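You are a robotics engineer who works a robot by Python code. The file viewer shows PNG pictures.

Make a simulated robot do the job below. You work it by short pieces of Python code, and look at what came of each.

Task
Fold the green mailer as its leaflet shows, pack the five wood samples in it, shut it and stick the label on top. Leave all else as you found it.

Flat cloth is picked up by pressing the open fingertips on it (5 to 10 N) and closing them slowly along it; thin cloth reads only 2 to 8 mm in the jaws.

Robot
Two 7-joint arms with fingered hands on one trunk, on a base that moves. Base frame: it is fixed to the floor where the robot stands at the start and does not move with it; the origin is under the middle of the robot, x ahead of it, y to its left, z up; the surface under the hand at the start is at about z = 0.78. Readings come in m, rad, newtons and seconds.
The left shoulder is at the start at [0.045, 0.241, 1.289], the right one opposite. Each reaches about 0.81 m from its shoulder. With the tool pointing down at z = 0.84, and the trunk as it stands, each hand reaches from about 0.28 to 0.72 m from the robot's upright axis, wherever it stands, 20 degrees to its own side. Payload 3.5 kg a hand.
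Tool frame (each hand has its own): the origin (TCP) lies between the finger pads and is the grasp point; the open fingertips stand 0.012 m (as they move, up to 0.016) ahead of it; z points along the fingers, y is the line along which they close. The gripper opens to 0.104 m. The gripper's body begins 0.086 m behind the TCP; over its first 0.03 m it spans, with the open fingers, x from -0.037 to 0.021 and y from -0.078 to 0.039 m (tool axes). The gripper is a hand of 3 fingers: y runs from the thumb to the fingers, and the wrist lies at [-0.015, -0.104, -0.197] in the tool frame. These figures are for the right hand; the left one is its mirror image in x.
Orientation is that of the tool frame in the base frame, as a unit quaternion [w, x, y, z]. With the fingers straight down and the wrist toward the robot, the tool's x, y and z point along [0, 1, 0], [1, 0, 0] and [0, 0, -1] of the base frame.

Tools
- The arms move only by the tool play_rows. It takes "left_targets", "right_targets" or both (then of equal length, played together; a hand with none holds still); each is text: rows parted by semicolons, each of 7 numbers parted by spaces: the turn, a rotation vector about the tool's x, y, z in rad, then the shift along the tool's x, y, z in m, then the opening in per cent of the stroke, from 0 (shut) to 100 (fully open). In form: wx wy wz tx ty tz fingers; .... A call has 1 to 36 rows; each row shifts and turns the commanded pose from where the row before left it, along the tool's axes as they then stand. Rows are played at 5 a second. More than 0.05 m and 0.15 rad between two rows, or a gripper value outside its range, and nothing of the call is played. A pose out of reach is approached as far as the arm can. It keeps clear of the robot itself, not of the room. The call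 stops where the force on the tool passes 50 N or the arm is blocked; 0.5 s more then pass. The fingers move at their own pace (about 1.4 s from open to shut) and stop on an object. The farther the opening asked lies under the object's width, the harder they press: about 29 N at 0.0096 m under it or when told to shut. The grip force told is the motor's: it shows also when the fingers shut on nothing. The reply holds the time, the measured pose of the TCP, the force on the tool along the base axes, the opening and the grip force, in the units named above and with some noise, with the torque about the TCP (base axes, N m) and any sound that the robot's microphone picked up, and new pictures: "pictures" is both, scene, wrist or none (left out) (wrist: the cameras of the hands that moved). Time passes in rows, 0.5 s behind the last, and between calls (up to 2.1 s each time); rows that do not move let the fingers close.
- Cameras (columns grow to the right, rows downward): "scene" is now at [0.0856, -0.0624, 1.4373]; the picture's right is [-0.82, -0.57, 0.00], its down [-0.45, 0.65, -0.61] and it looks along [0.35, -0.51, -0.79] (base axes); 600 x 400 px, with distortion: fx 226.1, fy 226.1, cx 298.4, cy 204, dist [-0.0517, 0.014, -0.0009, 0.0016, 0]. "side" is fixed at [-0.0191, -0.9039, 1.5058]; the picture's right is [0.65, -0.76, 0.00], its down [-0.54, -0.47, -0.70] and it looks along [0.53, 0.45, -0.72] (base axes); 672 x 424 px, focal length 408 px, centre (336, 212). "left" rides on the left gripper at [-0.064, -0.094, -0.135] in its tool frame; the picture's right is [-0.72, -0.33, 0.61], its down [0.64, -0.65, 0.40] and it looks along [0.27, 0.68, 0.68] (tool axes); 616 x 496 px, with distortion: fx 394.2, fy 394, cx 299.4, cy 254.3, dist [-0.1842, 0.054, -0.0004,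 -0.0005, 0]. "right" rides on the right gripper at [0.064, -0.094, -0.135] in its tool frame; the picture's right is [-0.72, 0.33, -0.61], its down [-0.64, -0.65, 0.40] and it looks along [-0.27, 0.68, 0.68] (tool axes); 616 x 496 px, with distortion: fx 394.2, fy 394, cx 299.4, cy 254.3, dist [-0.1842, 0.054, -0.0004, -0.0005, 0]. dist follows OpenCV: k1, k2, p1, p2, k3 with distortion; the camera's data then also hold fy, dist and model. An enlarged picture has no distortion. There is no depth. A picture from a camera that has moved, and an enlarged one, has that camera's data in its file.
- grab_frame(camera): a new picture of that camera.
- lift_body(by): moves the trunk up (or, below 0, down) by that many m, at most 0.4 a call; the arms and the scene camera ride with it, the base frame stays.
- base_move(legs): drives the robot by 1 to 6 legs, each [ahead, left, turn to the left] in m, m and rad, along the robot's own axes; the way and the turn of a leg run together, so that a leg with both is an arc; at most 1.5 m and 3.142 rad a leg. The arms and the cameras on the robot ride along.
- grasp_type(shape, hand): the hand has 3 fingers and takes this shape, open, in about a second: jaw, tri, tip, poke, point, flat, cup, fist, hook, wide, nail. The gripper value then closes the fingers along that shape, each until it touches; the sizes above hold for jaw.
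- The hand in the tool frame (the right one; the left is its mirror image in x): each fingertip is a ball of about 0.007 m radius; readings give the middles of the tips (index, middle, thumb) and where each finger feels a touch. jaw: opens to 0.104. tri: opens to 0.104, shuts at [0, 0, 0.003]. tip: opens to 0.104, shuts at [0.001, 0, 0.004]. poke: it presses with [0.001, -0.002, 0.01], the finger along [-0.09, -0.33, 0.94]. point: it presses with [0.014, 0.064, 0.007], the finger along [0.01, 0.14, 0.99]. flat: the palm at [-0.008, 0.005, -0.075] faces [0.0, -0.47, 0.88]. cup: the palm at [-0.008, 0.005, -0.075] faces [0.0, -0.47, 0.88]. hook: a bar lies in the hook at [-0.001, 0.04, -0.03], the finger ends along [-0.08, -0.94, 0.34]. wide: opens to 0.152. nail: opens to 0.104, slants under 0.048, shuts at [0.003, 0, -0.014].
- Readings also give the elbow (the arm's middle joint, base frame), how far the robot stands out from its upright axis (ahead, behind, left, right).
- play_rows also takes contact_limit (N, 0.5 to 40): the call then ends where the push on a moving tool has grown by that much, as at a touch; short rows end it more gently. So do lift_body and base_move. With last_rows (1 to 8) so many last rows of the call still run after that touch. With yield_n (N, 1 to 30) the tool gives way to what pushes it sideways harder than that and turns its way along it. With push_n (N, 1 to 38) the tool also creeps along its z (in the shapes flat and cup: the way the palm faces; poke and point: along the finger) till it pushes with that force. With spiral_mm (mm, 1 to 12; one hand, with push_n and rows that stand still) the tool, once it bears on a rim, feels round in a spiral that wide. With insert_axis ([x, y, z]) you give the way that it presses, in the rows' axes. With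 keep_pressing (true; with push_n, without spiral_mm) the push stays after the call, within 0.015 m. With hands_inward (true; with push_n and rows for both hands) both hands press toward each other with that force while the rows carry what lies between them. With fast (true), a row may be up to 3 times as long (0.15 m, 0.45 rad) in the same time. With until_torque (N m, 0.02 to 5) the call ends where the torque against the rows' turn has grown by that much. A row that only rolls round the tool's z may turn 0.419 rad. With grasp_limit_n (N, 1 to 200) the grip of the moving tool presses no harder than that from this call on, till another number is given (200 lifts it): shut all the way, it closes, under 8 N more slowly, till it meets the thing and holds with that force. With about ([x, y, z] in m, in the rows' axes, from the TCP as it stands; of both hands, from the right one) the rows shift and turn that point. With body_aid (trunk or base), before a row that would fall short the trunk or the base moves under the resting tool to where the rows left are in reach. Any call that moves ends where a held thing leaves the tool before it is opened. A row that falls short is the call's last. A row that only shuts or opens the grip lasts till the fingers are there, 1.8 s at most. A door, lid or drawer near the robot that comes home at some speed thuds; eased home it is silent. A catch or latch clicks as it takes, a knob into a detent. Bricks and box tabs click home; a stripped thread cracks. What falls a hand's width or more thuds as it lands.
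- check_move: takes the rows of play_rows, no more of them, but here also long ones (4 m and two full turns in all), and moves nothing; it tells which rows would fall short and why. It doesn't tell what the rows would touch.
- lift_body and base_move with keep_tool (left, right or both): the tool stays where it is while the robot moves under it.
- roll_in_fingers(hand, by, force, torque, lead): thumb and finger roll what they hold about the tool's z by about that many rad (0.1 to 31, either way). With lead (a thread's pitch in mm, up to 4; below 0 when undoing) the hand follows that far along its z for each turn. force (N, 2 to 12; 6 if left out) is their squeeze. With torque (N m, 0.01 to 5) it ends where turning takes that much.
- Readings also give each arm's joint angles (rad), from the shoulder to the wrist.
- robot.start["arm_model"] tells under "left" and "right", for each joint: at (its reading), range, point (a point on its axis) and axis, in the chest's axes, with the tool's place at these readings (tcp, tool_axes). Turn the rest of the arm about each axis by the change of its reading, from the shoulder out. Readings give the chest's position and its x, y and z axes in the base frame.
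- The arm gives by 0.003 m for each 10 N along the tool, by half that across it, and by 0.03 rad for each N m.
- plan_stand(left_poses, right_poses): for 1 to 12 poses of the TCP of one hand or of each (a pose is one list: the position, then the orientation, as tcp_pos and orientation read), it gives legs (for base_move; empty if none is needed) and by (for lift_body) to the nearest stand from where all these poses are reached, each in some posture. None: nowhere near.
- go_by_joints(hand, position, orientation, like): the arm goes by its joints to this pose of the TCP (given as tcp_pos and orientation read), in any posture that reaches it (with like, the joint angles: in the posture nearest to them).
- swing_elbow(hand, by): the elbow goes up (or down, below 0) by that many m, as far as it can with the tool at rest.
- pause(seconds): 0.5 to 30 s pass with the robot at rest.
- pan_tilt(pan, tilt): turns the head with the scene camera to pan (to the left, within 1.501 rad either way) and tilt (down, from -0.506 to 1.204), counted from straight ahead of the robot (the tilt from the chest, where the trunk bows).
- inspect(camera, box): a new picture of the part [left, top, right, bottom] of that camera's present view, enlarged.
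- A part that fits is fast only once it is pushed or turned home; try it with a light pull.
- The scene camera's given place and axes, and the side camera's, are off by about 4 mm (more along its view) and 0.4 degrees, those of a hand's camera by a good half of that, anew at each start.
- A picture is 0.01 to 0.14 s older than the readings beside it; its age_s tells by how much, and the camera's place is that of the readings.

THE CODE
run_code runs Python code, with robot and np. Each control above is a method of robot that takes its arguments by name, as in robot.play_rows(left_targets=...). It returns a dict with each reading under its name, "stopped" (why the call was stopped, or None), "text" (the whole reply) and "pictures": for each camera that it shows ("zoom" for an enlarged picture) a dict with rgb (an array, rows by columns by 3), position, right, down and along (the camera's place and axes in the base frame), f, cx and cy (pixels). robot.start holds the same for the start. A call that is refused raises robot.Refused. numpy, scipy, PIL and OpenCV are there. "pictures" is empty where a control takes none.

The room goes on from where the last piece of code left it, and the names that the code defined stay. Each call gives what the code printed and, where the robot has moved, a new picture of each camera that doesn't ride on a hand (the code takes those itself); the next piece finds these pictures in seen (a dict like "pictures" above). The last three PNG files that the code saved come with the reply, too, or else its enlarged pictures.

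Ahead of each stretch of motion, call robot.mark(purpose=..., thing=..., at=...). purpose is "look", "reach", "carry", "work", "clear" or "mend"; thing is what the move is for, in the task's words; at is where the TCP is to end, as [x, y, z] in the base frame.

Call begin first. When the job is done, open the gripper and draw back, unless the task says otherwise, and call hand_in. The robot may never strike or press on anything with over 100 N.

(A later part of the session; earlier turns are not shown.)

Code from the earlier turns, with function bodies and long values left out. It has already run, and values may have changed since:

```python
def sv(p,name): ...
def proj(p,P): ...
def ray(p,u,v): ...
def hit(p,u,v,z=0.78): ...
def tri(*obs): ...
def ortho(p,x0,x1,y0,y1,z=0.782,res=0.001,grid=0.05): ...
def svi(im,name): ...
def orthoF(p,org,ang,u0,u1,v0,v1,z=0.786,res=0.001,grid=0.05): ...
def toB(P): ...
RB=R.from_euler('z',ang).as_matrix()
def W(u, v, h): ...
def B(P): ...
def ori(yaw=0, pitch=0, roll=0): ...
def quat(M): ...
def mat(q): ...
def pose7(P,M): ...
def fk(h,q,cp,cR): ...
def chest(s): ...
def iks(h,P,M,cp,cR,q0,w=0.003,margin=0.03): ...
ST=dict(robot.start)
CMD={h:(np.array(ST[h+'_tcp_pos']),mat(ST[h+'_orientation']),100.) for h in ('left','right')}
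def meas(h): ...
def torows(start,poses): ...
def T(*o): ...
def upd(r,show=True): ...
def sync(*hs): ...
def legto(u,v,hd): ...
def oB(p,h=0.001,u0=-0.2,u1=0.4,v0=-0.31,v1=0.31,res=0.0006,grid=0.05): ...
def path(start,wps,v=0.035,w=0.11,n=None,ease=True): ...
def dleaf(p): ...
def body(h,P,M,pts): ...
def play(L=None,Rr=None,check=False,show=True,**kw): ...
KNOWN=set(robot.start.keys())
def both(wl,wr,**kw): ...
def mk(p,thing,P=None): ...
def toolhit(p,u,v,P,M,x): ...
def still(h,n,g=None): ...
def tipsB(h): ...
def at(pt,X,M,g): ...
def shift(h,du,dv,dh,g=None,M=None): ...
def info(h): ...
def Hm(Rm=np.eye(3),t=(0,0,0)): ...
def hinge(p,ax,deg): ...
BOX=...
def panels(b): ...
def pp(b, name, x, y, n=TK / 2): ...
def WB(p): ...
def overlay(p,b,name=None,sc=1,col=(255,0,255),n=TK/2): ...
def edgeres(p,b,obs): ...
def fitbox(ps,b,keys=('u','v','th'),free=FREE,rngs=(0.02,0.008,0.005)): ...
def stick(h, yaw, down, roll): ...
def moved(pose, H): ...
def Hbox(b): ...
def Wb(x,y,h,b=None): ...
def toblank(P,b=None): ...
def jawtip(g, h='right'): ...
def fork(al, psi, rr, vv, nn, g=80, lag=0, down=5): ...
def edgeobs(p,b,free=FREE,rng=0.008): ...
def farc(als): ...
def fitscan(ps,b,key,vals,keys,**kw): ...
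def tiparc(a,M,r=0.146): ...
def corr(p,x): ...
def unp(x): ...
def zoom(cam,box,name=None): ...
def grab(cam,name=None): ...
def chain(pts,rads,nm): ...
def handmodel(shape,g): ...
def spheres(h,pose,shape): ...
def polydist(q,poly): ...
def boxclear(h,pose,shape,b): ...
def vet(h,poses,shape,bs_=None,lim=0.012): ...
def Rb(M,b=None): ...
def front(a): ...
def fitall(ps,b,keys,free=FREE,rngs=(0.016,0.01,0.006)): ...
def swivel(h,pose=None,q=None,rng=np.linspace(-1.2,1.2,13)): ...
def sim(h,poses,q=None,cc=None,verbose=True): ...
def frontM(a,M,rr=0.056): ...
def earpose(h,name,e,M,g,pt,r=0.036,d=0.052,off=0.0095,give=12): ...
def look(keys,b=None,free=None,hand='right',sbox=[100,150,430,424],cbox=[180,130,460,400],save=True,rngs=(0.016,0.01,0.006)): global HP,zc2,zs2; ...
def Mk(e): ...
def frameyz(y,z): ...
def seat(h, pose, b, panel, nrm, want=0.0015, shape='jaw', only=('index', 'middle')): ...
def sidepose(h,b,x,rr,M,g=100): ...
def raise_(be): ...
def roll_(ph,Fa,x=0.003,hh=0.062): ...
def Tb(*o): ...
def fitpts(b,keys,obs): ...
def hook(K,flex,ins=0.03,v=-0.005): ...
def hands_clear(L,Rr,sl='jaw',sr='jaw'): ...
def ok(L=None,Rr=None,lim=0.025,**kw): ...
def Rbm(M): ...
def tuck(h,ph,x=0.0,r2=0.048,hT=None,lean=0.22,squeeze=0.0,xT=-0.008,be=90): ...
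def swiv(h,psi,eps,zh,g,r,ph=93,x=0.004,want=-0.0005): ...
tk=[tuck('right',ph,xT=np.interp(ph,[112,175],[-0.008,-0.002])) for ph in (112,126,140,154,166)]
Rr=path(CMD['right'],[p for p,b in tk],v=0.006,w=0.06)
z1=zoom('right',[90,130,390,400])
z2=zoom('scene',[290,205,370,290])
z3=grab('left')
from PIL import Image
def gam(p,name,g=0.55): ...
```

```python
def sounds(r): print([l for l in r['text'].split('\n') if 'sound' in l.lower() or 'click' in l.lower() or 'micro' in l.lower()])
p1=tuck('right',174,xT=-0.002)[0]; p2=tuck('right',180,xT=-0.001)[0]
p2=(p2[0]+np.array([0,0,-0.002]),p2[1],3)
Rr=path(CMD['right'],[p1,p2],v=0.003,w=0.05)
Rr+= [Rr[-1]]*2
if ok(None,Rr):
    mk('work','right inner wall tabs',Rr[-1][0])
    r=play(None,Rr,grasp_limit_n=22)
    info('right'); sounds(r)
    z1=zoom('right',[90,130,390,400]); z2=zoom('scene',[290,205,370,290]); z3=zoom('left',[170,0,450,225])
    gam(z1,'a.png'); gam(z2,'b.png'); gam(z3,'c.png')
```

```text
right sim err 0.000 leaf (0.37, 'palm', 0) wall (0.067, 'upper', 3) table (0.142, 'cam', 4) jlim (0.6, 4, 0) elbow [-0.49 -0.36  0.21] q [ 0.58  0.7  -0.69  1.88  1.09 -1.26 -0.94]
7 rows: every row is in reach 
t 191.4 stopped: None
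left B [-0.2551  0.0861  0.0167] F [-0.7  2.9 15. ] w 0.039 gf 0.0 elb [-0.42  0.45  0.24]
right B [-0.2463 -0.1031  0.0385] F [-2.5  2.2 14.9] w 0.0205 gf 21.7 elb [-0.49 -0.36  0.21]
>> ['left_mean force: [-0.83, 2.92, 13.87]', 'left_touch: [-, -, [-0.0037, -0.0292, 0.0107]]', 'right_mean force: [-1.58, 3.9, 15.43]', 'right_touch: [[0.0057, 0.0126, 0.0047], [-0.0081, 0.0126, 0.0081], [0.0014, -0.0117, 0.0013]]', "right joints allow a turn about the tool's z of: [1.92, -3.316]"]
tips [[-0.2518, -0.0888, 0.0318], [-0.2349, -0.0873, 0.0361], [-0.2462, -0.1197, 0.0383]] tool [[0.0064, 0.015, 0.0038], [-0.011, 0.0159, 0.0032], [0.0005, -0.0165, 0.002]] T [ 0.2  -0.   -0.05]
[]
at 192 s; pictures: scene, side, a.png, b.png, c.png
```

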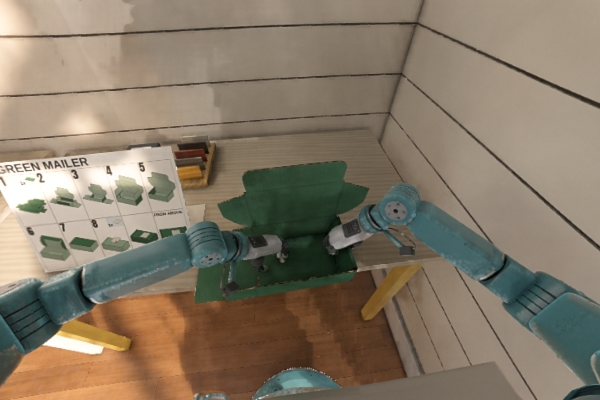

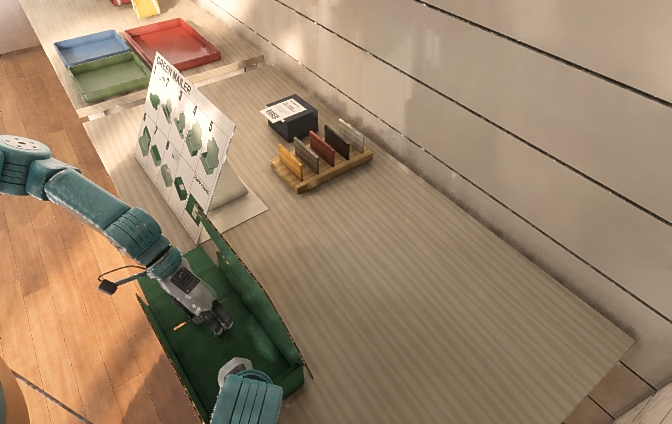

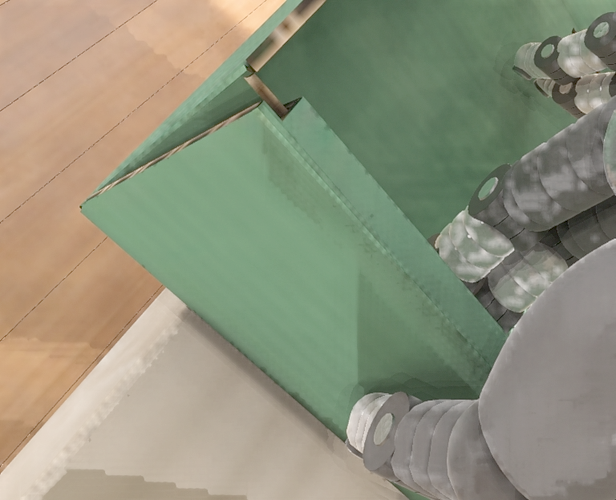

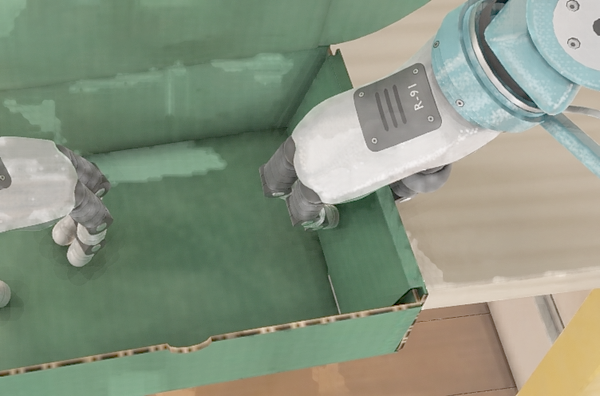

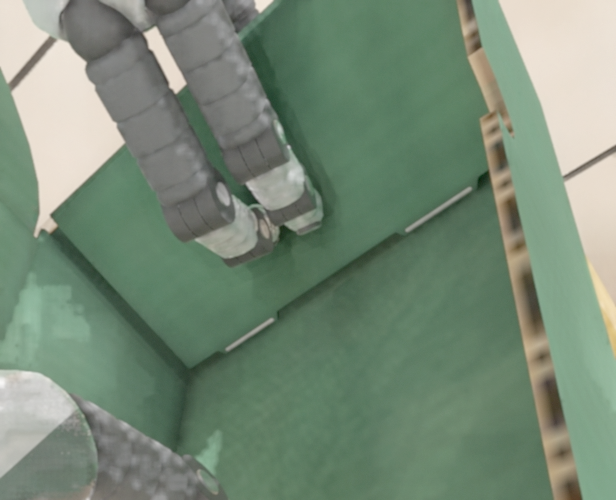

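```python
print(toblank(CMD['right'][0]),toblank(ST['right_tcp_pos']))
P,M,g=CMD['right']; q=toblank(P)
tgt=(Wb(q[0],-0.1165,0.040),M,3)
Rr=path(CMD['right'],[tgt],v=0.003,w=0.05,n=3)+[tgt]*3
mk('work','right inner wall tabs',tgt[0])
r=play(None,Rr,grasp_limit_n=28)
info('right'); sounds(r)
z1=zoom('right',[90,130,390,400]); z2=zoom('scene',[290,205,370,290]); z3=zoom('left',[170,0,450,225])
gam(z1,'a.png'); gam(z2,'b.png'); gam(z3,'c.png')
```

```text
[-0.00252573 -0.11433287  0.0385    ] [-0.00252573 -0.11433287  0.0385    ]
t 193.2 stopped: None
left B [-0.2556  0.0848  0.0176] F [-0.8  2.7 15.9] w 0.0369 gf 0.0 elb [-0.42  0.45  0.25]
right B [-0.2474 -0.1096  0.035 ] F [-3.1 -1.1  7.3] w 0.0133 gf 28.0 elb [-0.5  -0.36  0.21]
>> ['left_mean force: [-0.89, 2.22, 15.96]', 'left_touch: [-, -, [-0.0039, -0.0307, 0.0128]]', 'right_mean force: [-3.34, -0.26, 7.77]', 'right_touch: [[0.0037, 0.004, 0.002], [-0.0113, 0.0055, 0.0016], [-0.0013, -0.005, 0.0005]]', "right joints allow a turn about the tool's z of: [1.92, -3.316]"]
tips [[-0.2514, -0.1003, 0.0307], [-0.2371, -0.1006, 0.0357], [-0.2466, -0.1194, 0.0356]] tool [[0.0045, 0.0097, 0.0022], [-0.0105, 0.0087, 0.0005], [-0.0006, -0.0098, 0.0007]] T [ 0.02  0.01 -0.02]
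[]
at 193 s; pictures: scene, side, a.png, b.png, c.png
```

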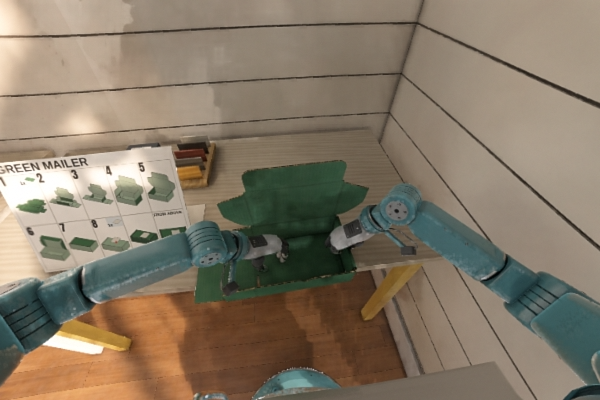

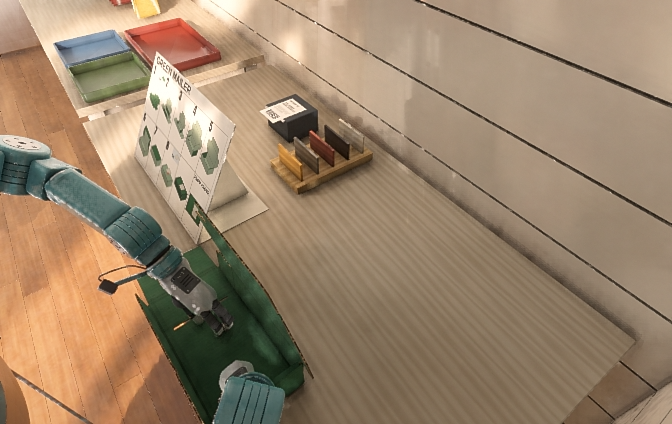

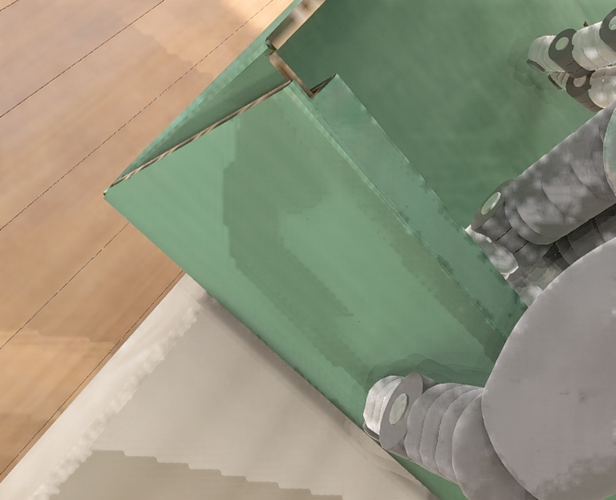

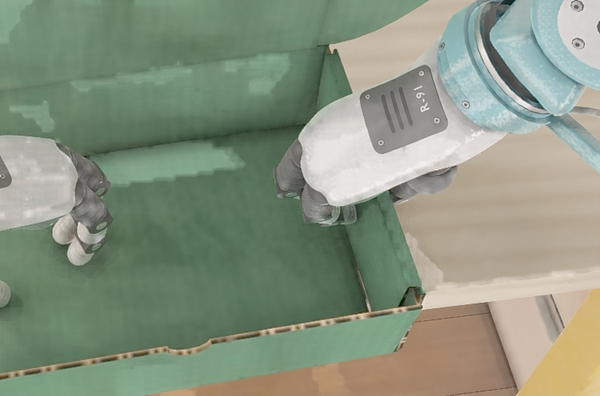

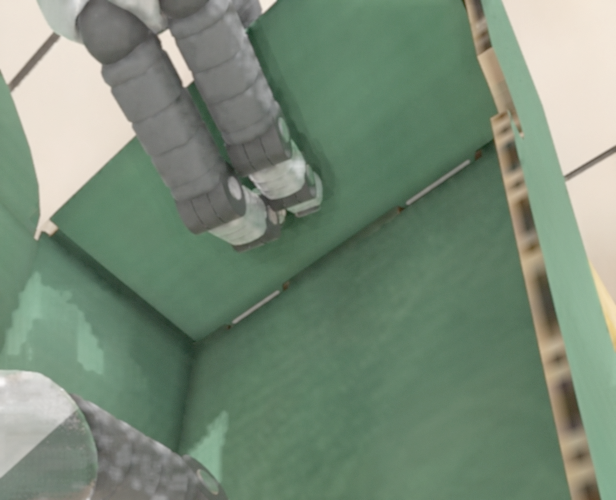

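```python
print(r['text']); print(KNOWN)
z1=zoom('left',[265,125,325,173]); z3=zoom('left',[340,55,400,103]); z2=zoom('scene',[325,240,365,280])
gam(z1,'a.png'); gam(z2,'b.png'); gam(z3,'c.png')
```

```text
clock: 193.2
left_tcp_pos: [0.1198, -0.4657, 0.7976]
left_orientation: [0.042, 0.993, 0.113, 0.006]
left_wrist_force: [-0.2, 2.8, 15.9]
left_mean force: [-0.89, 2.22, 15.96]
left_torque: [0.46, 0.18, 0.01]
left_grip_width: 0.0369
left_gripper_force: 0.0
left_shape: jaw
left_fingertips: [[-0.0066, 0.0256, 0.0045], [0.0105, 0.0247, 0.004], [0.0005, -0.0261, 0.0034]]
left_touch: [-, -, [-0.0039, -0.0307, 0.0128]]
left_joint angles: [0.977, 0.595, -1.389, 1.826, 0.85, -0.759, 0.127]
left_elbow: [0.0457, -0.073, 1.0252]
right_tcp_pos: [0.083, -0.6567, 0.815]
right_orientation: [0.101, 0.105, 0.987, -0.072]
right_wrist_force: [-3.3, -0.3, 7.3]
right_mean force: [-3.34, -0.26, 7.77]
right_torque: [0.02, 0.01, -0.02]
right_grip_width: 0.0133
right_gripper_force: 28.0
right_shape: jaw
right_fingertips: [[0.0045, 0.0097, 0.0022], [-0.0105, 0.0087, 0.0005], [-0.0006, -0.0098, 0.0007]]
right_touch: [[0.0037, 0.004, 0.002], [-0.0113, 0.0055, 0.0016], [-0.0013, -0.005, 0.0005]]
right_joint angles: [0.581, 0.703, -0.686, 1.892, 1.107, -1.265, -0.937]
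right_elbow: [-0.2163, -0.8445, 0.9907]
right joints allow a turn about the tool's z of: [1.92, -3.316]
trunk travel left (down, up): [-0.294, 0.46]
robot x, y, heading: [-0.3028, -0.3887, -0.228]
stands out: [0.474, 0.24, 0.451, 0.499]
chest position: [-0.2585, -0.3999, 1.1998]
chest axes: [[0.9651, -0.227, -0.1304], [0.2289, 0.9734, -0.0002], [0.1269, -0.0297, 0.9915]]
head pan, tilt: [-0.122, 0.852]
{'left_joint angles', 'left_fingertips', 'right_gripper_force', 'trunk travel left (down, up)', 'left_tcp_pos', 'right_elbow', 'arm_model', 'right_shape', 'right_fingertips', 'chest position', 'left_wrist_force', 'pictures', 'right_orientation', 'left_elbow', 'stands out', 'left_gripper_force', 'clock', 'chest axes', 'left_orientation', 'right_torque', 'left_grip_width', 'left_shape', 'head pan, tilt', 'text', 'left_torque', 'right_joint angles', 'right_tcp_pos', 'stopped', 'robot x, y, heading', 'right_wrist_force', 'right_grip_width'}
at 193 s; pictures: a.png, b.png, c.png
```

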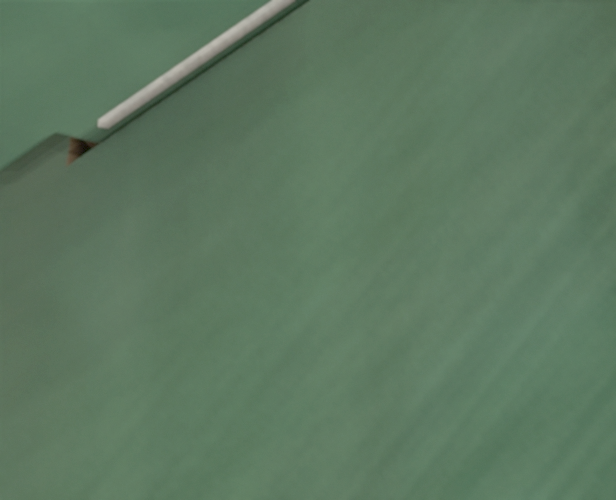

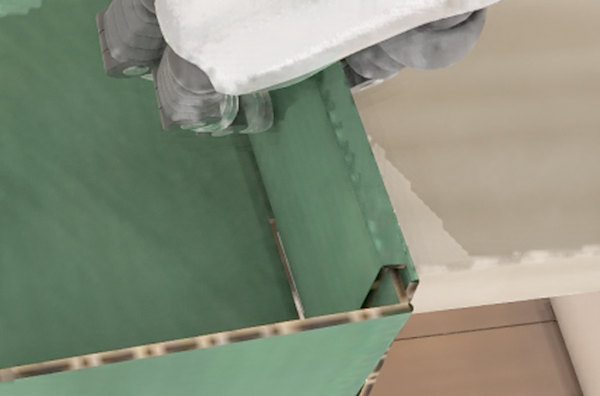

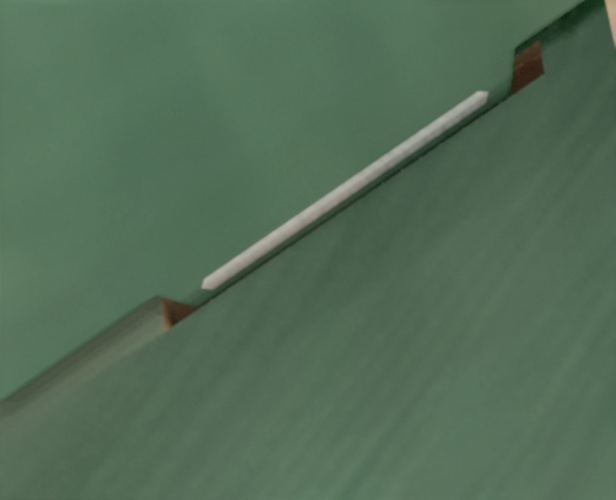

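```python
CMD['right']=(p2[0]+(tgt[0]-P),p2[1],3); print(toblank(CMD['right'][0]),toblank(ST['right_tcp_pos']))
tgt=shift('right',0,0,-0.008)
Rr=path(CMD['right'],[tgt],n=5)+[tgt]*2
mk('work','right inner wall tabs',tgt[0])
r=play(None,Rr); CMD['right']=tgt if not r['stopped'] else CMD['right']
info('right'); sounds(r)
z1=zoom('left',[255,40,415,168]); z2=zoom('scene',[325,240,365,280])
gam(z1,'a.png'); gam(z2,'b.png')
```

```text
[-0.00366022 -0.12068219  0.03279157] [-0.00397466 -0.12070944  0.035     ]
t 194.9 stopped: None
left B [-0.2561  0.0836  0.0162] F [-1.   1.1 14. ] w 0.0398 gf 0.0 elb [-0.42  0.45  0.25]
right B [-0.2472 -0.1072  0.0342] F [-4.  -3.1 19.2] w 0.0129 gf 27.9 elb [-0.5  -0.36  0.21]
>> ['left_mean force: [-0.28, 2.63, 14.56]', 'left_touch: [-, -, [-0.0043, -0.0292, 0.011]]', 'right_mean force: [-4.79, -3.07, 19.72]', 'right_touch: [[0.0041, 0.0044, 0.0018], [-0.0104, 0.0031, 0.0026], [-0.0012, -0.0048, -0.0007]]', "right joints allow a turn about the tool's z of: [1.92, -3.316]"]
tips [[-0.2501, -0.0997, 0.0304], [-0.2369, -0.0983, 0.035], [-0.2464, -0.117, 0.0348]] tool [[0.0035, 0.0079, 0.0022], [-0.0105, 0.0087, 0.0005], [-0.0006, -0.0098, 0.0007]] T [ 0.01 -0.01  0.03]
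[]
at 195 s; pictures: scene, side, a.png, b.png
```

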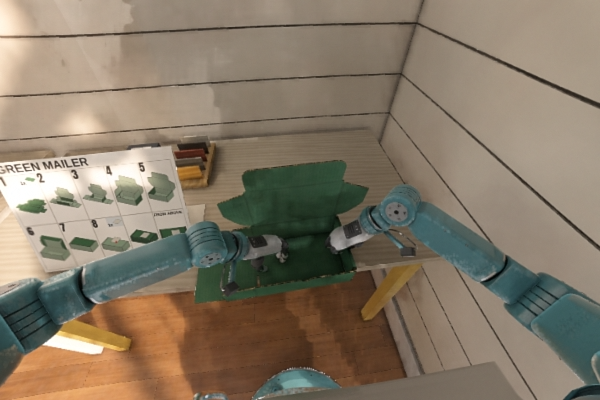

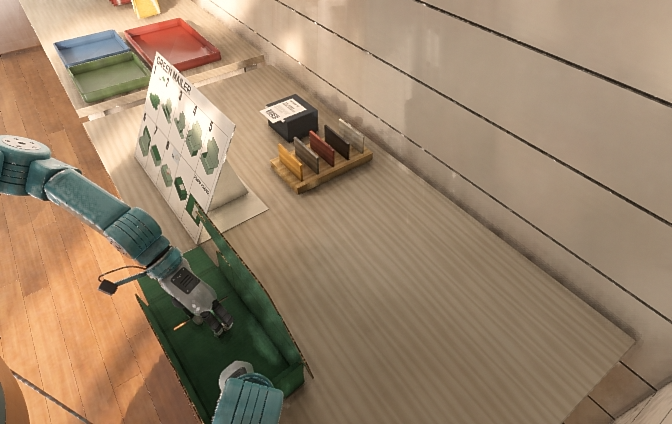

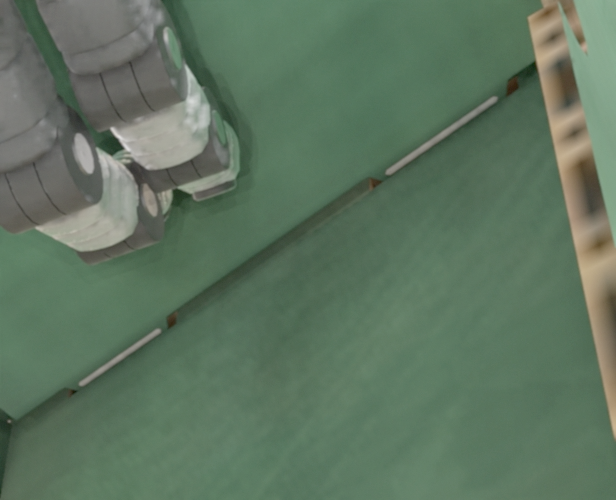

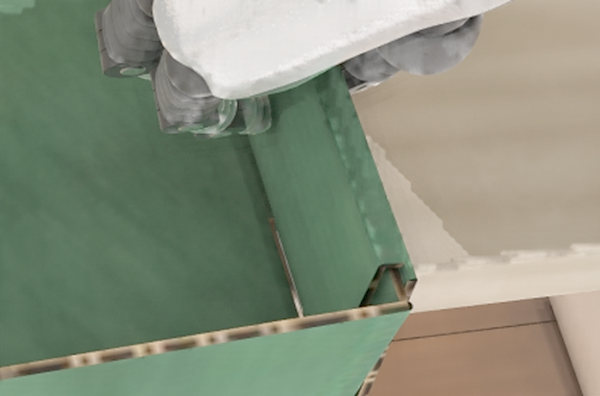

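```python
pr=grab('right'); pl=grab('left')
def pix(p,P):
    return np.round(proj(p,P),1)
print(pix(pr,Wb(-0.0765,-0.119,0.077)),pix(pl,Wb(-0.042,-0.116,0.002)),pix(pl,Wb(0.042,-0.116,0.002)),pix(pl,Wb(-0.042,0.116,0.002)))
z1=zoom('right',[205,140,285,204]); z2=zoom('left',[345,58,405,106]); z3=zoom('left',[370,385,470,465])
gam(z1,'a.png'); gam(z2,'b.png'); gam(z3,'c.png')
```

```text
[249.6 171.2] [371.3  71.2] [282.8 128.9] [417.1 421.8]
at 195 s; pictures: a.png, b.png, c.png
```

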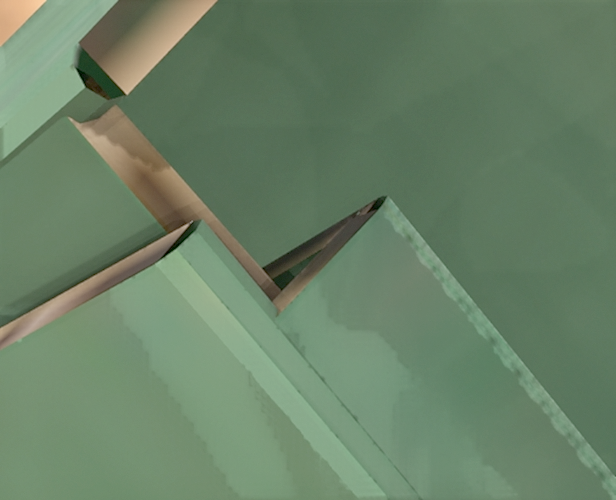

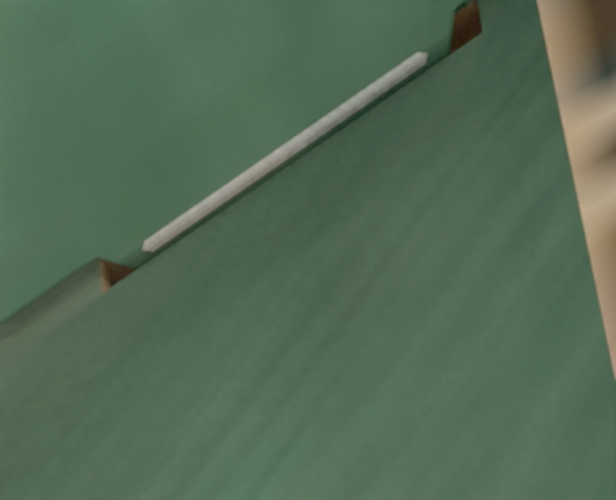

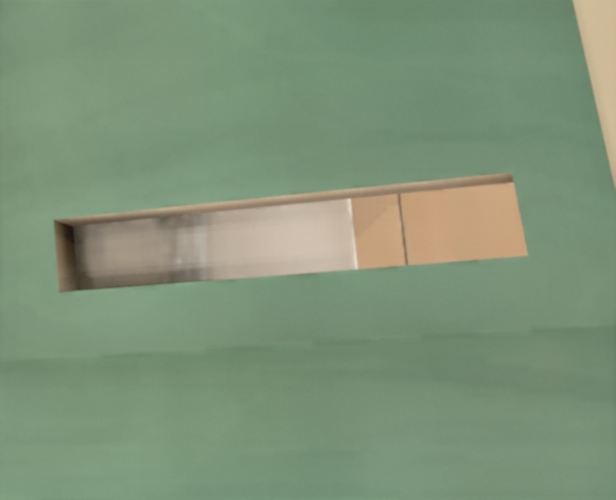

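```python
def ray(p,px):
    d=p['along']+p['right']*(px[0]-p['cx'])/p['f']+p['down']*(px[1]-p['cy'])/p.get('fy',p['f']); return np.array(p['position']),d/np.linalg.norm(d)
def hitb(p,px,ax,val):
    o,d=ray(p,px); a=toblank(o); e=toblank(o+d)-a; t=(val-a[ax])/e[ax]; return (a+t*e)
for px in [(278,315),(385,197),(265,285),(165,258),(197,222),(0,345),(70,118),(115,105)]:
    print(px,hitb(z1,px,0,-0.0765).round(4),hitb(z1,px,0,-0.0805).round(4))
print('cam',toblank(z1['position']).round(3),toblank(z2['position']).round(3))
for px in [(100,260),(108,289),(133,268),(145,247),(425,57),(455,12),(480,33),(452,52),(0,322),(0,340)]:
    print(px,'on floor top',hitb(z2,px,2,0.002).round(4),'on wall',hitb(z2,px,1,-0.115).round(4))
for px in [(54,221),(60,292),(512,174),(527,256)]: print(hitb(z3,px,2,0.002).round(4))
```

```text
(278, 315) [-0.0765 -0.1223  0.0754] [-0.0805 -0.1346  0.0891]
(385, 197) [-0.0765 -0.1154  0.0767] [-0.0805 -0.1289  0.0902]
(265, 285) [-0.0765 -0.1183  0.0715] [-0.0805 -0.1313  0.0859]
(165, 258) [-0.0765 -0.1083  0.0566] [-0.0805 -0.123   0.0735]
(197, 222) [-0.0765 -0.1056  0.0567] [-0.0805 -0.1208  0.0736]
(0, 345) [-0.0765 -0.1078  0.043 ] [-0.0805 -0.1226  0.0623]
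(70, 118) [-0.0765 -0.0707  0.015 ] [-0.0805 -0.0918  0.039 ]
(115, 105) [-0.0765 -0.0744  0.0231] [-0.0805 -0.0949  0.0457]
cam [-0.1   -0.195  0.156] [-0.103  0.145  0.141]
(100, 260) on floor top [-0.0268 -0.117   0.002 ] on wall [-0.0274 -0.115   0.0031]
(108, 289) on floor top [-0.0273 -0.1125  0.002 ] on wall [-0.0266 -0.115   0.0007]
(133, 268) on floor top [-0.0296 -0.113   0.002 ] on wall [-0.029  -0.115   0.0009]
(145, 247) on floor top [-0.0308 -0.1146  0.002 ] on wall [-0.0307 -0.115   0.0018]
(425, 57) on floor top [-0.055  -0.1142  0.002 ] on wall [-0.0548 -0.115   0.0015]
(455, 12) on floor top [-0.0578 -0.1171  0.002 ] on wall [-0.0581 -0.115   0.0031]
(480, 33) on floor top [-0.0592 -0.1124  0.002 ] on wall [-0.0588 -0.115   0.0006]
(452, 52) on floor top [-0.057  -0.1125  0.002 ] on wall [-0.0565 -0.115   0.0006]
(0, 322) on floor top [-0.0174 -0.1181  0.002 ] on wall [-0.0184 -0.115   0.0036]
(0, 340) on floor top [-0.0173 -0.1156  0.002 ] on wall [-0.0175 -0.115   0.0023]
[-0.0252  0.1147  0.002 ]
[-0.0253  0.1193  0.002 ]
[-0.0578  0.1149  0.002 ]
[-0.0578  0.1196  0.002 ]
at 195 s; pictures: none, as the robot has not moved
```

```python
BOX.update(sR=90,pR=85,iR=95)
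import itertools, io, contextlib
def quiet(f,*a,**k):
    with contextlib.redirect_stdout(io.StringIO()): return f(*a,**k)
def hclear(L,Rr,sl='jaw',sr='jaw'):
    a,ra,na=spheres('left',L,sl); c,rc,nc=spheres('right',Rr,sr)
    d=np.linalg.norm(a[:,None]-c[None],axis=-1)-ra[:,None]-rc[None]; j,k=np.unravel_index(d.argmin(),d.shape); return round(float(d.min()),4),na[j],nc[k]
RM=meas('right')+(10,)
res=[]
for x,yaw,pit,rol in itertools.product((0.04,0.047,0.054),(-90,-80,-70,-60),(15,30,45),(0,10,20)):
    g=25; M=Rb(ori(yaw,pit,rol)); p=at(jawtip(g,'left'),Wb(x,-0.1165,0.086),M,g)
    bc=boxclear('left',p,'jaw',BOX); dl=min(bc[k][0] for k in('lid','wR','wL','flap','K','F'))
    hc=hclear(p,RM); res.append((min(dl,hc[0]),x,yaw,pit,rol,dl,hc))
res.sort(reverse=True)
for a in res[:12]: print(a)
```

```text
(0.0132, 0.054, -80, 30, 10, 0.0132, (0.0165, 'index', 'palm'))
(0.0119, 0.054, -70, 30, 10, 0.0143, (0.0119, 'thumb', 'middle'))
(0.0117, 0.047, -80, 15, 10, 0.0117, (0.0128, 'index', 'palm'))
(0.0104, 0.047, -80, 30, 10, 0.0201, (0.0104, 'index', 'palm'))
(0.0103, 0.047, -70, 30, 0, 0.0143, (0.0103, 'thumb', 'middle'))
(0.0103, 0.04, -80, 45, 0, 0.0117, (0.0103, 'thumb', 'middle'))
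(0.0091, 0.054, -90, 30, 20, 0.0148, (0.0091, 'index', 'palm'))
(0.0088, 0.054, -70, 15, 10, 0.0088, (0.014, 'thumb', 'middle'))
(0.0084, 0.054, -90, 15, 20, 0.0107, (0.0084, 'index', 'palm'))
(0.008, 0.047, -70, 15, 10, 0.0156, (0.008, 'thumb', 'middle'))
(0.0079, 0.054, -60, 30, 0, 0.0091, (0.0079, 'thumb', 'middle'))
(0.0074, 0.054, -70, 30, 0, 0.0074, (0.0169, 'thumb', 'middle'))
at 195 s; pictures: none, as the robot has not moved
```

```python
print(toblank(CMD['left'][0]),toblank(ST['left_tcp_pos']))
g=25; M=Rb(ori(-80,30,10))
ti=np.array([-0.006,0.007+0.052*g/100,0.004]); tm=np.array([0.011,0.007+0.052*g/100,0.004])
low=ti if (M@ti)[2]<(M@tm)[2] else tm; print(low,(M@ti)[2],(M@tm)[2])
pa=at(low,Wb(0.052+(0.0085 if low is tm else -0.0085),-0.118,0.0915),M,g)
w1=(Wb(0.012,0.04,0.06),Rb(ori(-70,13,3)),32)
w2=at(low,Wb(0.055,-0.085,0.102),M,g)
L=path(CMD['left'],[w1,w2,pa],v=0.028,w=0.1)
tr=shift('right',0,0,0.0085)
Rr=path(CMD['right'],[tr],n=4)
vet('left',L,'jaw'); hands_clear(L,[RM]); print(ok(L,Rr))
```

```text
[-0.00291187  0.07372125  0.0169    ] [-0.00363047  0.07267071  0.0162    ]
[-0.006  0.02   0.004] 0.00568622347310761 0.00824274693717501
 vet left {'base': (0.0063, 'thumbtip', 0), 'table': (0.0083, 'thumbtip', 0), 'lid': (0.0022, 'middle', 7), 'flap': (0.0096, 'wrist', 7), 'wL': (0.0087, 'wrist', 7), 'eKR': (0.006, 'indextip', 10), 'sR': (0.007, 'indextip', 10), 'pR': (0.0056, 'indextip', 10), 'iR': (0.0056, 'indextip', 10)}
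 hands (0.017, 'index', 'palm', 10)
left sim err 0.000 leaf (0.162, 'fore', 0) wall (0.404, 'tcp', 10) table (0.121, 'cam', 10) jlim (0.64, 2, 10) elbow [-0.38  0.35  0.24] q [ 1.03  0.24 -1.38  1.49  0.91 -0.34 -0.15]
right sim err 0.000 leaf (0.375, 'palm', 0) wall (0.066, 'upper', 1) table (0.137, 'cam', 0) jlim (0.62, 4, 3) elbow [-0.49 -0.36  0.21] q [ 0.58  0.71 -0.69  1.89  1.1  -1.26 -0.94]
11 rows: every row is in reach 
True
at 195 s; pictures: scene, side
```

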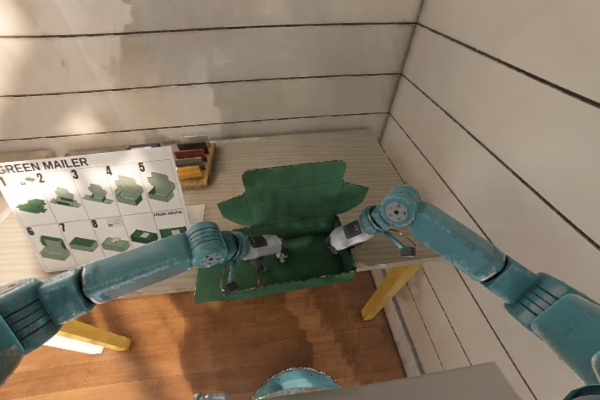

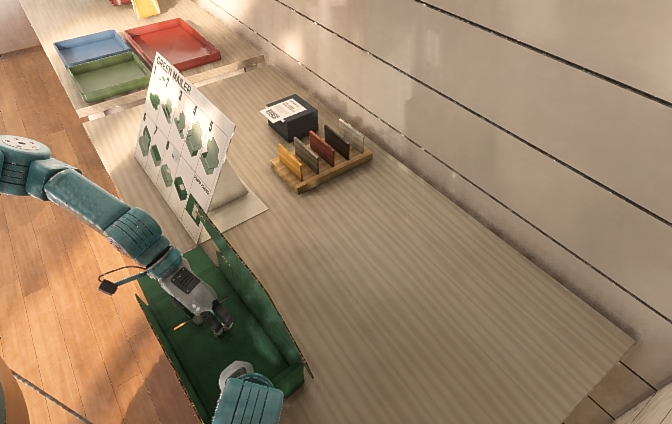

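```python
pa=at(low,Wb(0.0435,-0.118,0.096),M,g)
w2=at(low,Wb(0.038,-0.08,0.106),M,g)
L=path(CMD['left'],[w1,w2,pa],v=0.028,w=0.1)
vet('left',L,'jaw'); hands_clear(L,[RM])
if ok(L,Rr):
    mk('reach','top of the right side wall',pa[0])
    r=play(L,Rr,grasp_limit_n=12); sounds(r)
    CMD['right']=tr; 
    print(toblank(CMD['left'][0]),toblank(ST['left_tcp_pos'])); sync('left')
    info('left'); info('right')
    z1=grab('left'); z2=zoom('scene',[290,205,370,290]); z3=zoom('right',[205,140,285,204])
    gam(z1,'a.png'); gam(z2,'b.png'); gam(z3,'c.png')
```

```text
vet left {'base': (0.0061, 'thumbtip', 0), 'table': (0.0081, 'thumbtip', 0), 'eKR': (0.0105, 'indextip', 10), 'sR': (0.0113, 'indextip', 10), 'pR': (0.0101, 'indextip', 10), 'iR': (0.0101, 'indextip', 10)}
 hands (0.019, 'index', 'palm', 10)
left sim err 0.000 leaf (0.162, 'fore', 0) wall (0.404, 'tcp', 10) table (0.122, 'wrist', 0) jlim (0.64, 2, 10) elbow [-0.38  0.35  0.24] q [ 1.05  0.24 -1.4   1.5   0.9  -0.34 -0.12]
right sim err 0.000 leaf (0.375, 'palm', 0) wall (0.066, 'upper', 1) table (0.137, 'cam', 0) jlim (0.62, 4, 3) elbow [-0.49 -0.36  0.21] q [ 0.58  0.71 -0.69  1.89  1.1  -1.26 -0.94]
11 rows: every row is in reach 
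t 197.6 stopped: None
left B [-0.1985 -0.0853  0.0833] F [-0.2 -0.3  0. ] w 0.0269 gf 0.0 elb [-0.38  0.34  0.24]
right B [-0.2444 -0.1073  0.0351] F [-0.7 -0.4  4.7] w 0.0139 gf 12.3 elb [-0.49 -0.36  0.21]
>> ['right_touch: [[0.006, 0.0041, 0.0028], [-0.0112, 0.0037, 0.0027], [0.0001, -0.005, 0.0006]]', "left joints allow a turn about the tool's z of: [0.0, -0.698]", "right joints allow a turn about the tool's z of: [1.92, -1.396]"]
[]
[ 0.04519488 -0.09758446  0.09031378] [ 0.04602619 -0.09871137  0.0833    ]
tips [[-0.1995, -0.1055, 0.0899], [-0.1828, -0.1007, 0.0912], [-0.202, -0.0682, 0.0698]] tool [[-0.0061, 0.0202, 0.0031], [0.0113, 0.02, 0.0045], [-0.0001, -0.0218, 0.0029]] T [ 0.03 -0.02  0.  ]
tips [[-0.2498, -0.0987, 0.0304], [-0.234, -0.0974, 0.0344], [-0.2438, -0.1181, 0.0356]] tool [[0.006, 0.0091, 0.0024], [-0.0103, 0.0099, 0.0018], [-0.0003, -0.0108, 0.0009]] T [0.01 0.   0.  ]
at 198 s; pictures: scene, side, a.png, b.png, c.png
```

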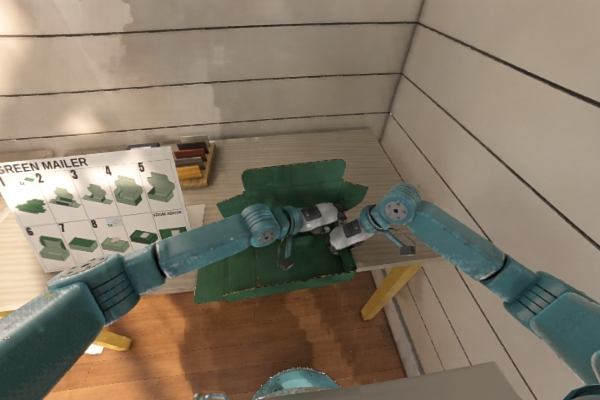

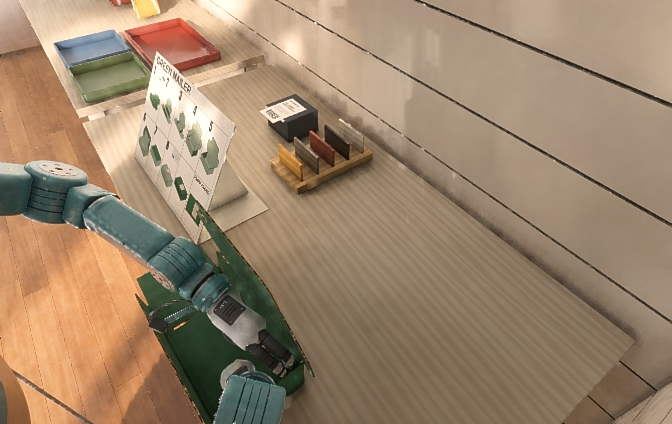

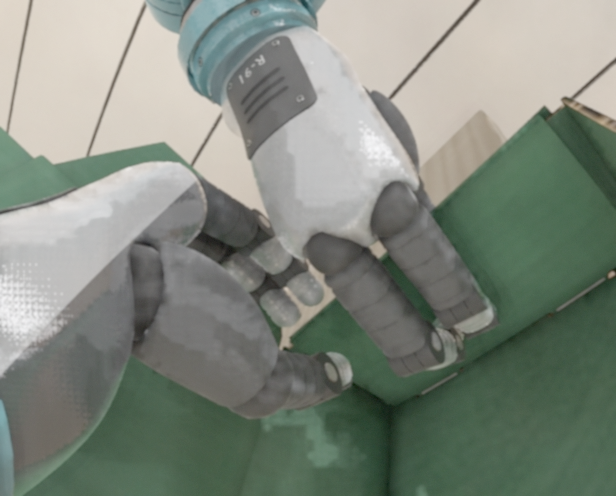

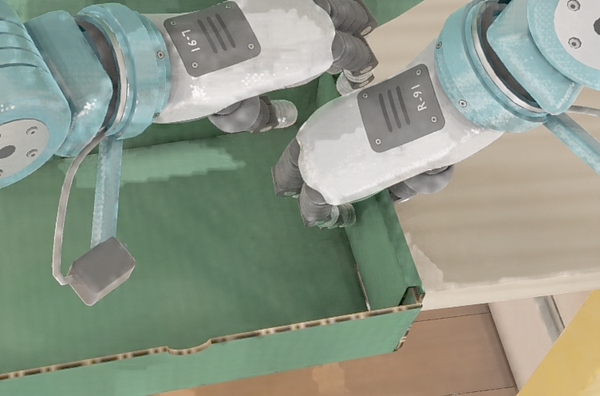

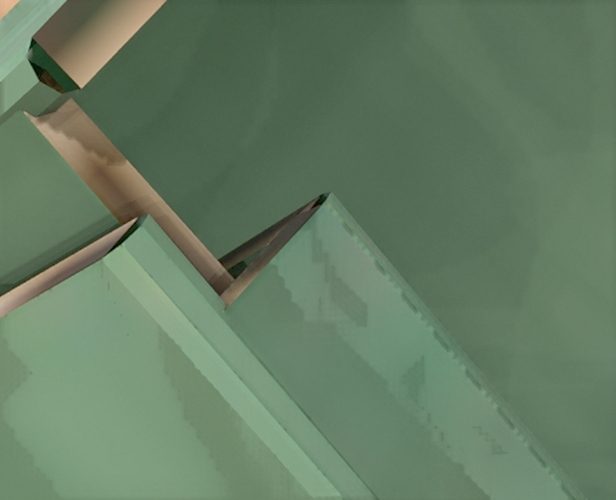

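```python
tl=shift('left',0,0.001,-0.016)
L=path(CMD['left'],[tl],n=8,ease=False)
mk('work','top of the right side wall',tl[0])
r=play(L,None,contact_limit=22); sounds(r)
info('left'); info('right')
z1=zoom('left',[400,250,616,424]); z3=zoom('right',[205,140,285,204])
gam(z1,'a.png'); gam(z3,'c.png')
```

```text
t 199.8 stopped: None
left B [-0.1999 -0.0834  0.0763] F [-0.2  2.4 12.1] w 0.0248 gf 0.0 elb [-0.38  0.35  0.23]
right B [-0.2444 -0.1074  0.035 ] F [-0.8 -1.   5.6] w 0.0139 gf 12.3 elb [-0.49 -0.36  0.21]
>> ['left_touch: [[-0.0068, 0.0181, 0.0077], [0.0068, 0.0186, 0.0112], -]', 'right_touch: [[0.0067, 0.0044, 0.0032], [-0.0108, 0.0036, 0.0031], [0.0007, -0.0061, 0.0009]]', "left joints allow a turn about the tool's z of: [0.0, -0.698]", 'heard: click, click']
['heard: click, click']
tips [[-0.1998, -0.1057, 0.082], [-0.1854, -0.0973, 0.0847], [-0.2032, -0.0666, 0.0625]] tool [[-0.0059, 0.0216, 0.0055], [0.0106, 0.0186, 0.0035], [-0.0001, -0.0218, 0.0029]] T [-0.25  0.    0.04]
tips [[-0.2498, -0.0989, 0.0303], [-0.234, -0.0975, 0.0343], [-0.2439, -0.1182, 0.0355]] tool [[0.006, 0.0091, 0.0024], [-0.0103, 0.0099, 0.0018], [-0.0003, -0.0108, 0.0009]] T [ 0.02 -0.01  0.03]
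at 200 s; pictures: scene, side, a.png, c.png
```

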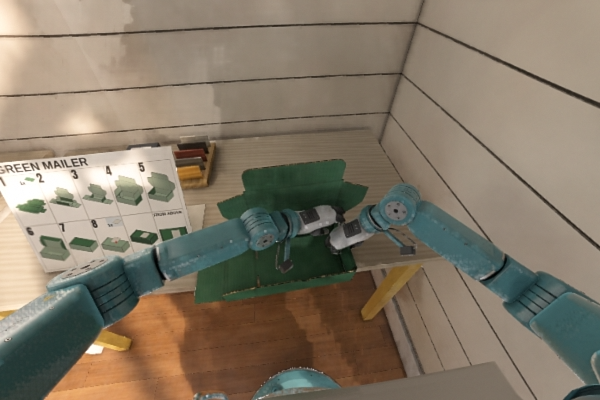

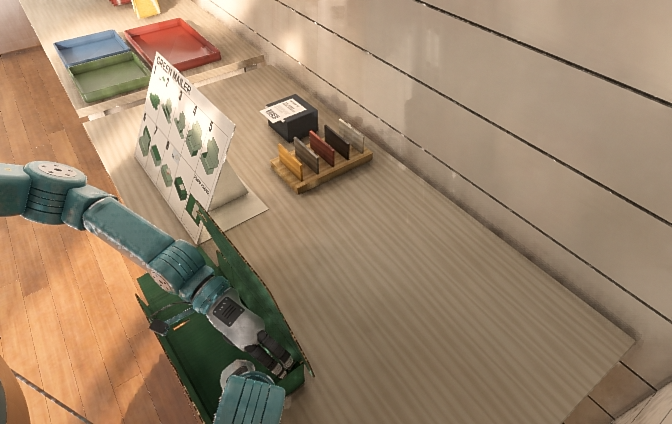

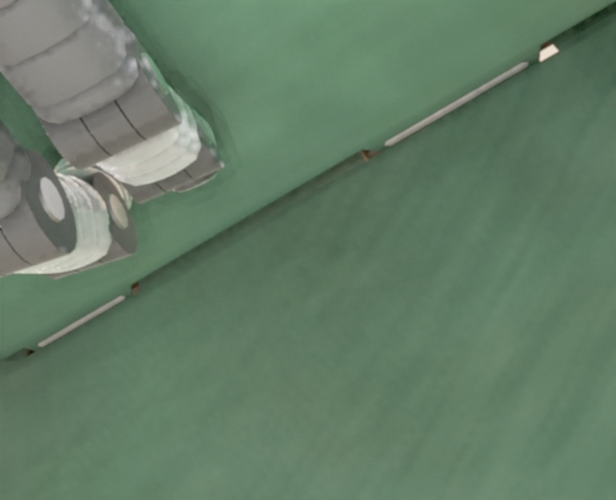

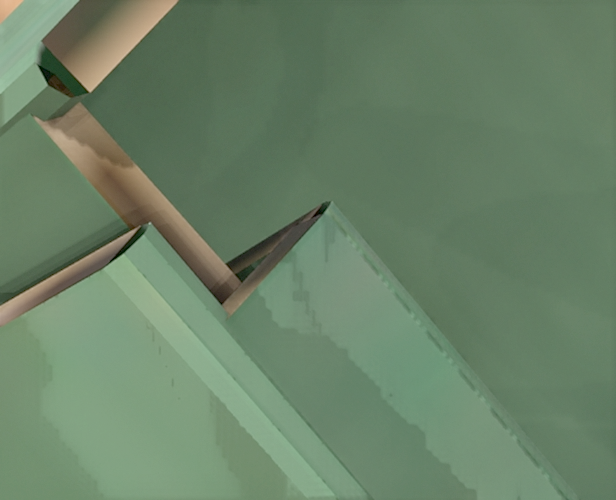

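```python
CMD['left']=tl
import linecache
ks=[k for k in linecache.cache if not k.startswith('/')]
print(len(ks),ks[-5:])
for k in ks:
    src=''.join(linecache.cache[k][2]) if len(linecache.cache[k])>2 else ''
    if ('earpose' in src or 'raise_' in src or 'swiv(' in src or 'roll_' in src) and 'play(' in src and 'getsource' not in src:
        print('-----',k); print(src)
```

```text
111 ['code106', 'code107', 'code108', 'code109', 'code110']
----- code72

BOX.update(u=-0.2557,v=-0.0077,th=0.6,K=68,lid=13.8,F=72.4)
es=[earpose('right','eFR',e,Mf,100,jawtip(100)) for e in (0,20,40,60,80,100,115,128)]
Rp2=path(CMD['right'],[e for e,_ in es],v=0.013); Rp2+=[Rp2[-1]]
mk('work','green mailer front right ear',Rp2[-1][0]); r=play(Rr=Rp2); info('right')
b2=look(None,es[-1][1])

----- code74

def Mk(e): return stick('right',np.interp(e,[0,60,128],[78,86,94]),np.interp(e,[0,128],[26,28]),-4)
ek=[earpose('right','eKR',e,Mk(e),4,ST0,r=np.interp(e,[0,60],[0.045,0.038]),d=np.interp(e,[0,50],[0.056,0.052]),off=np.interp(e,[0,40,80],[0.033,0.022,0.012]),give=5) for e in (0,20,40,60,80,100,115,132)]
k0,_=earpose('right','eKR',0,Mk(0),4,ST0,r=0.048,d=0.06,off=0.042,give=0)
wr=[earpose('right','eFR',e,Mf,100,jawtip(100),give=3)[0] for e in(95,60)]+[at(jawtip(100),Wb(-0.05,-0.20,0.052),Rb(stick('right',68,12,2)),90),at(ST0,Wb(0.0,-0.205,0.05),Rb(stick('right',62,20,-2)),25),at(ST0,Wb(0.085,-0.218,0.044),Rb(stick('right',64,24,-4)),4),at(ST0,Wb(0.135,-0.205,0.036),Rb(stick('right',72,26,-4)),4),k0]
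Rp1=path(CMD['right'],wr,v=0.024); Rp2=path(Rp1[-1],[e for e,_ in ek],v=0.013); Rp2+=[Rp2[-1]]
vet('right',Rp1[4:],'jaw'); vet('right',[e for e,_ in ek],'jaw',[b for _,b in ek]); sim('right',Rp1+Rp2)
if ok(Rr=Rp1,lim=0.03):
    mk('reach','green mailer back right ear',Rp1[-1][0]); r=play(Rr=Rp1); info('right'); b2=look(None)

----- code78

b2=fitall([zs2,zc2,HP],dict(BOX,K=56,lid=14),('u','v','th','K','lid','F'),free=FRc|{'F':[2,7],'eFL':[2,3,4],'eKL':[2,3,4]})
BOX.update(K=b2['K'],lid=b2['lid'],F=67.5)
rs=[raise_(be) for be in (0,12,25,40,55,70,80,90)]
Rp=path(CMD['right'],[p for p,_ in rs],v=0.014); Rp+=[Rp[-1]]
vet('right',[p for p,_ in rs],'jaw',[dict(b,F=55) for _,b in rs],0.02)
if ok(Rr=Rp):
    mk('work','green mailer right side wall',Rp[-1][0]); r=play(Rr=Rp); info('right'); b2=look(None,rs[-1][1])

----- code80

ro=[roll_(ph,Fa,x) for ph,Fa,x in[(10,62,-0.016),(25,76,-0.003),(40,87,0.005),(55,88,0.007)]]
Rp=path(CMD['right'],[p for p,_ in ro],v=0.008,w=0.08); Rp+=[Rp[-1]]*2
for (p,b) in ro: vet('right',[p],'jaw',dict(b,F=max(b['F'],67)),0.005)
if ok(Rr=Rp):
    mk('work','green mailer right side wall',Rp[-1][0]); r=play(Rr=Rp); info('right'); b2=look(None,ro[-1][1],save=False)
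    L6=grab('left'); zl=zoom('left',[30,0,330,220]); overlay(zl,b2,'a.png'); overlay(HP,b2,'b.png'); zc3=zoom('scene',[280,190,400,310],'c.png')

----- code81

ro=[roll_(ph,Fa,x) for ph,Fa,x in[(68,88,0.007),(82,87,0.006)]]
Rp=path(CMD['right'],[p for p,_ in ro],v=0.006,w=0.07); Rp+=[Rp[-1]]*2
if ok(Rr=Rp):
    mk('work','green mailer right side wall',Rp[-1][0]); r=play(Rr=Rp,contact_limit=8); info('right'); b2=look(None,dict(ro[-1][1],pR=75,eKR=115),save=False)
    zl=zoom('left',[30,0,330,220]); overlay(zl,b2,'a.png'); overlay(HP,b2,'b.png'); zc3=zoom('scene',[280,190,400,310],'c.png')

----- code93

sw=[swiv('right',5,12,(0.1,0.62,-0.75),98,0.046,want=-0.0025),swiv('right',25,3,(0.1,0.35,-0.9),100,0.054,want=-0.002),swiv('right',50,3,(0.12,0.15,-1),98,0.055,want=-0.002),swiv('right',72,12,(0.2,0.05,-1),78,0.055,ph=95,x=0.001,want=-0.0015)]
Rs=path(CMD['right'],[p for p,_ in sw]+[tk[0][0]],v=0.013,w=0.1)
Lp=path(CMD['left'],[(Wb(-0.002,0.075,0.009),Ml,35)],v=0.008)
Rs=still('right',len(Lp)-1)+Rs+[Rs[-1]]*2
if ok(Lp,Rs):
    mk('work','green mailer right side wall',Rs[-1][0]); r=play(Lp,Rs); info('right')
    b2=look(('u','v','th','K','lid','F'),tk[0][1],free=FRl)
at 200 s; pictures: none, as the robot has not moved
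```

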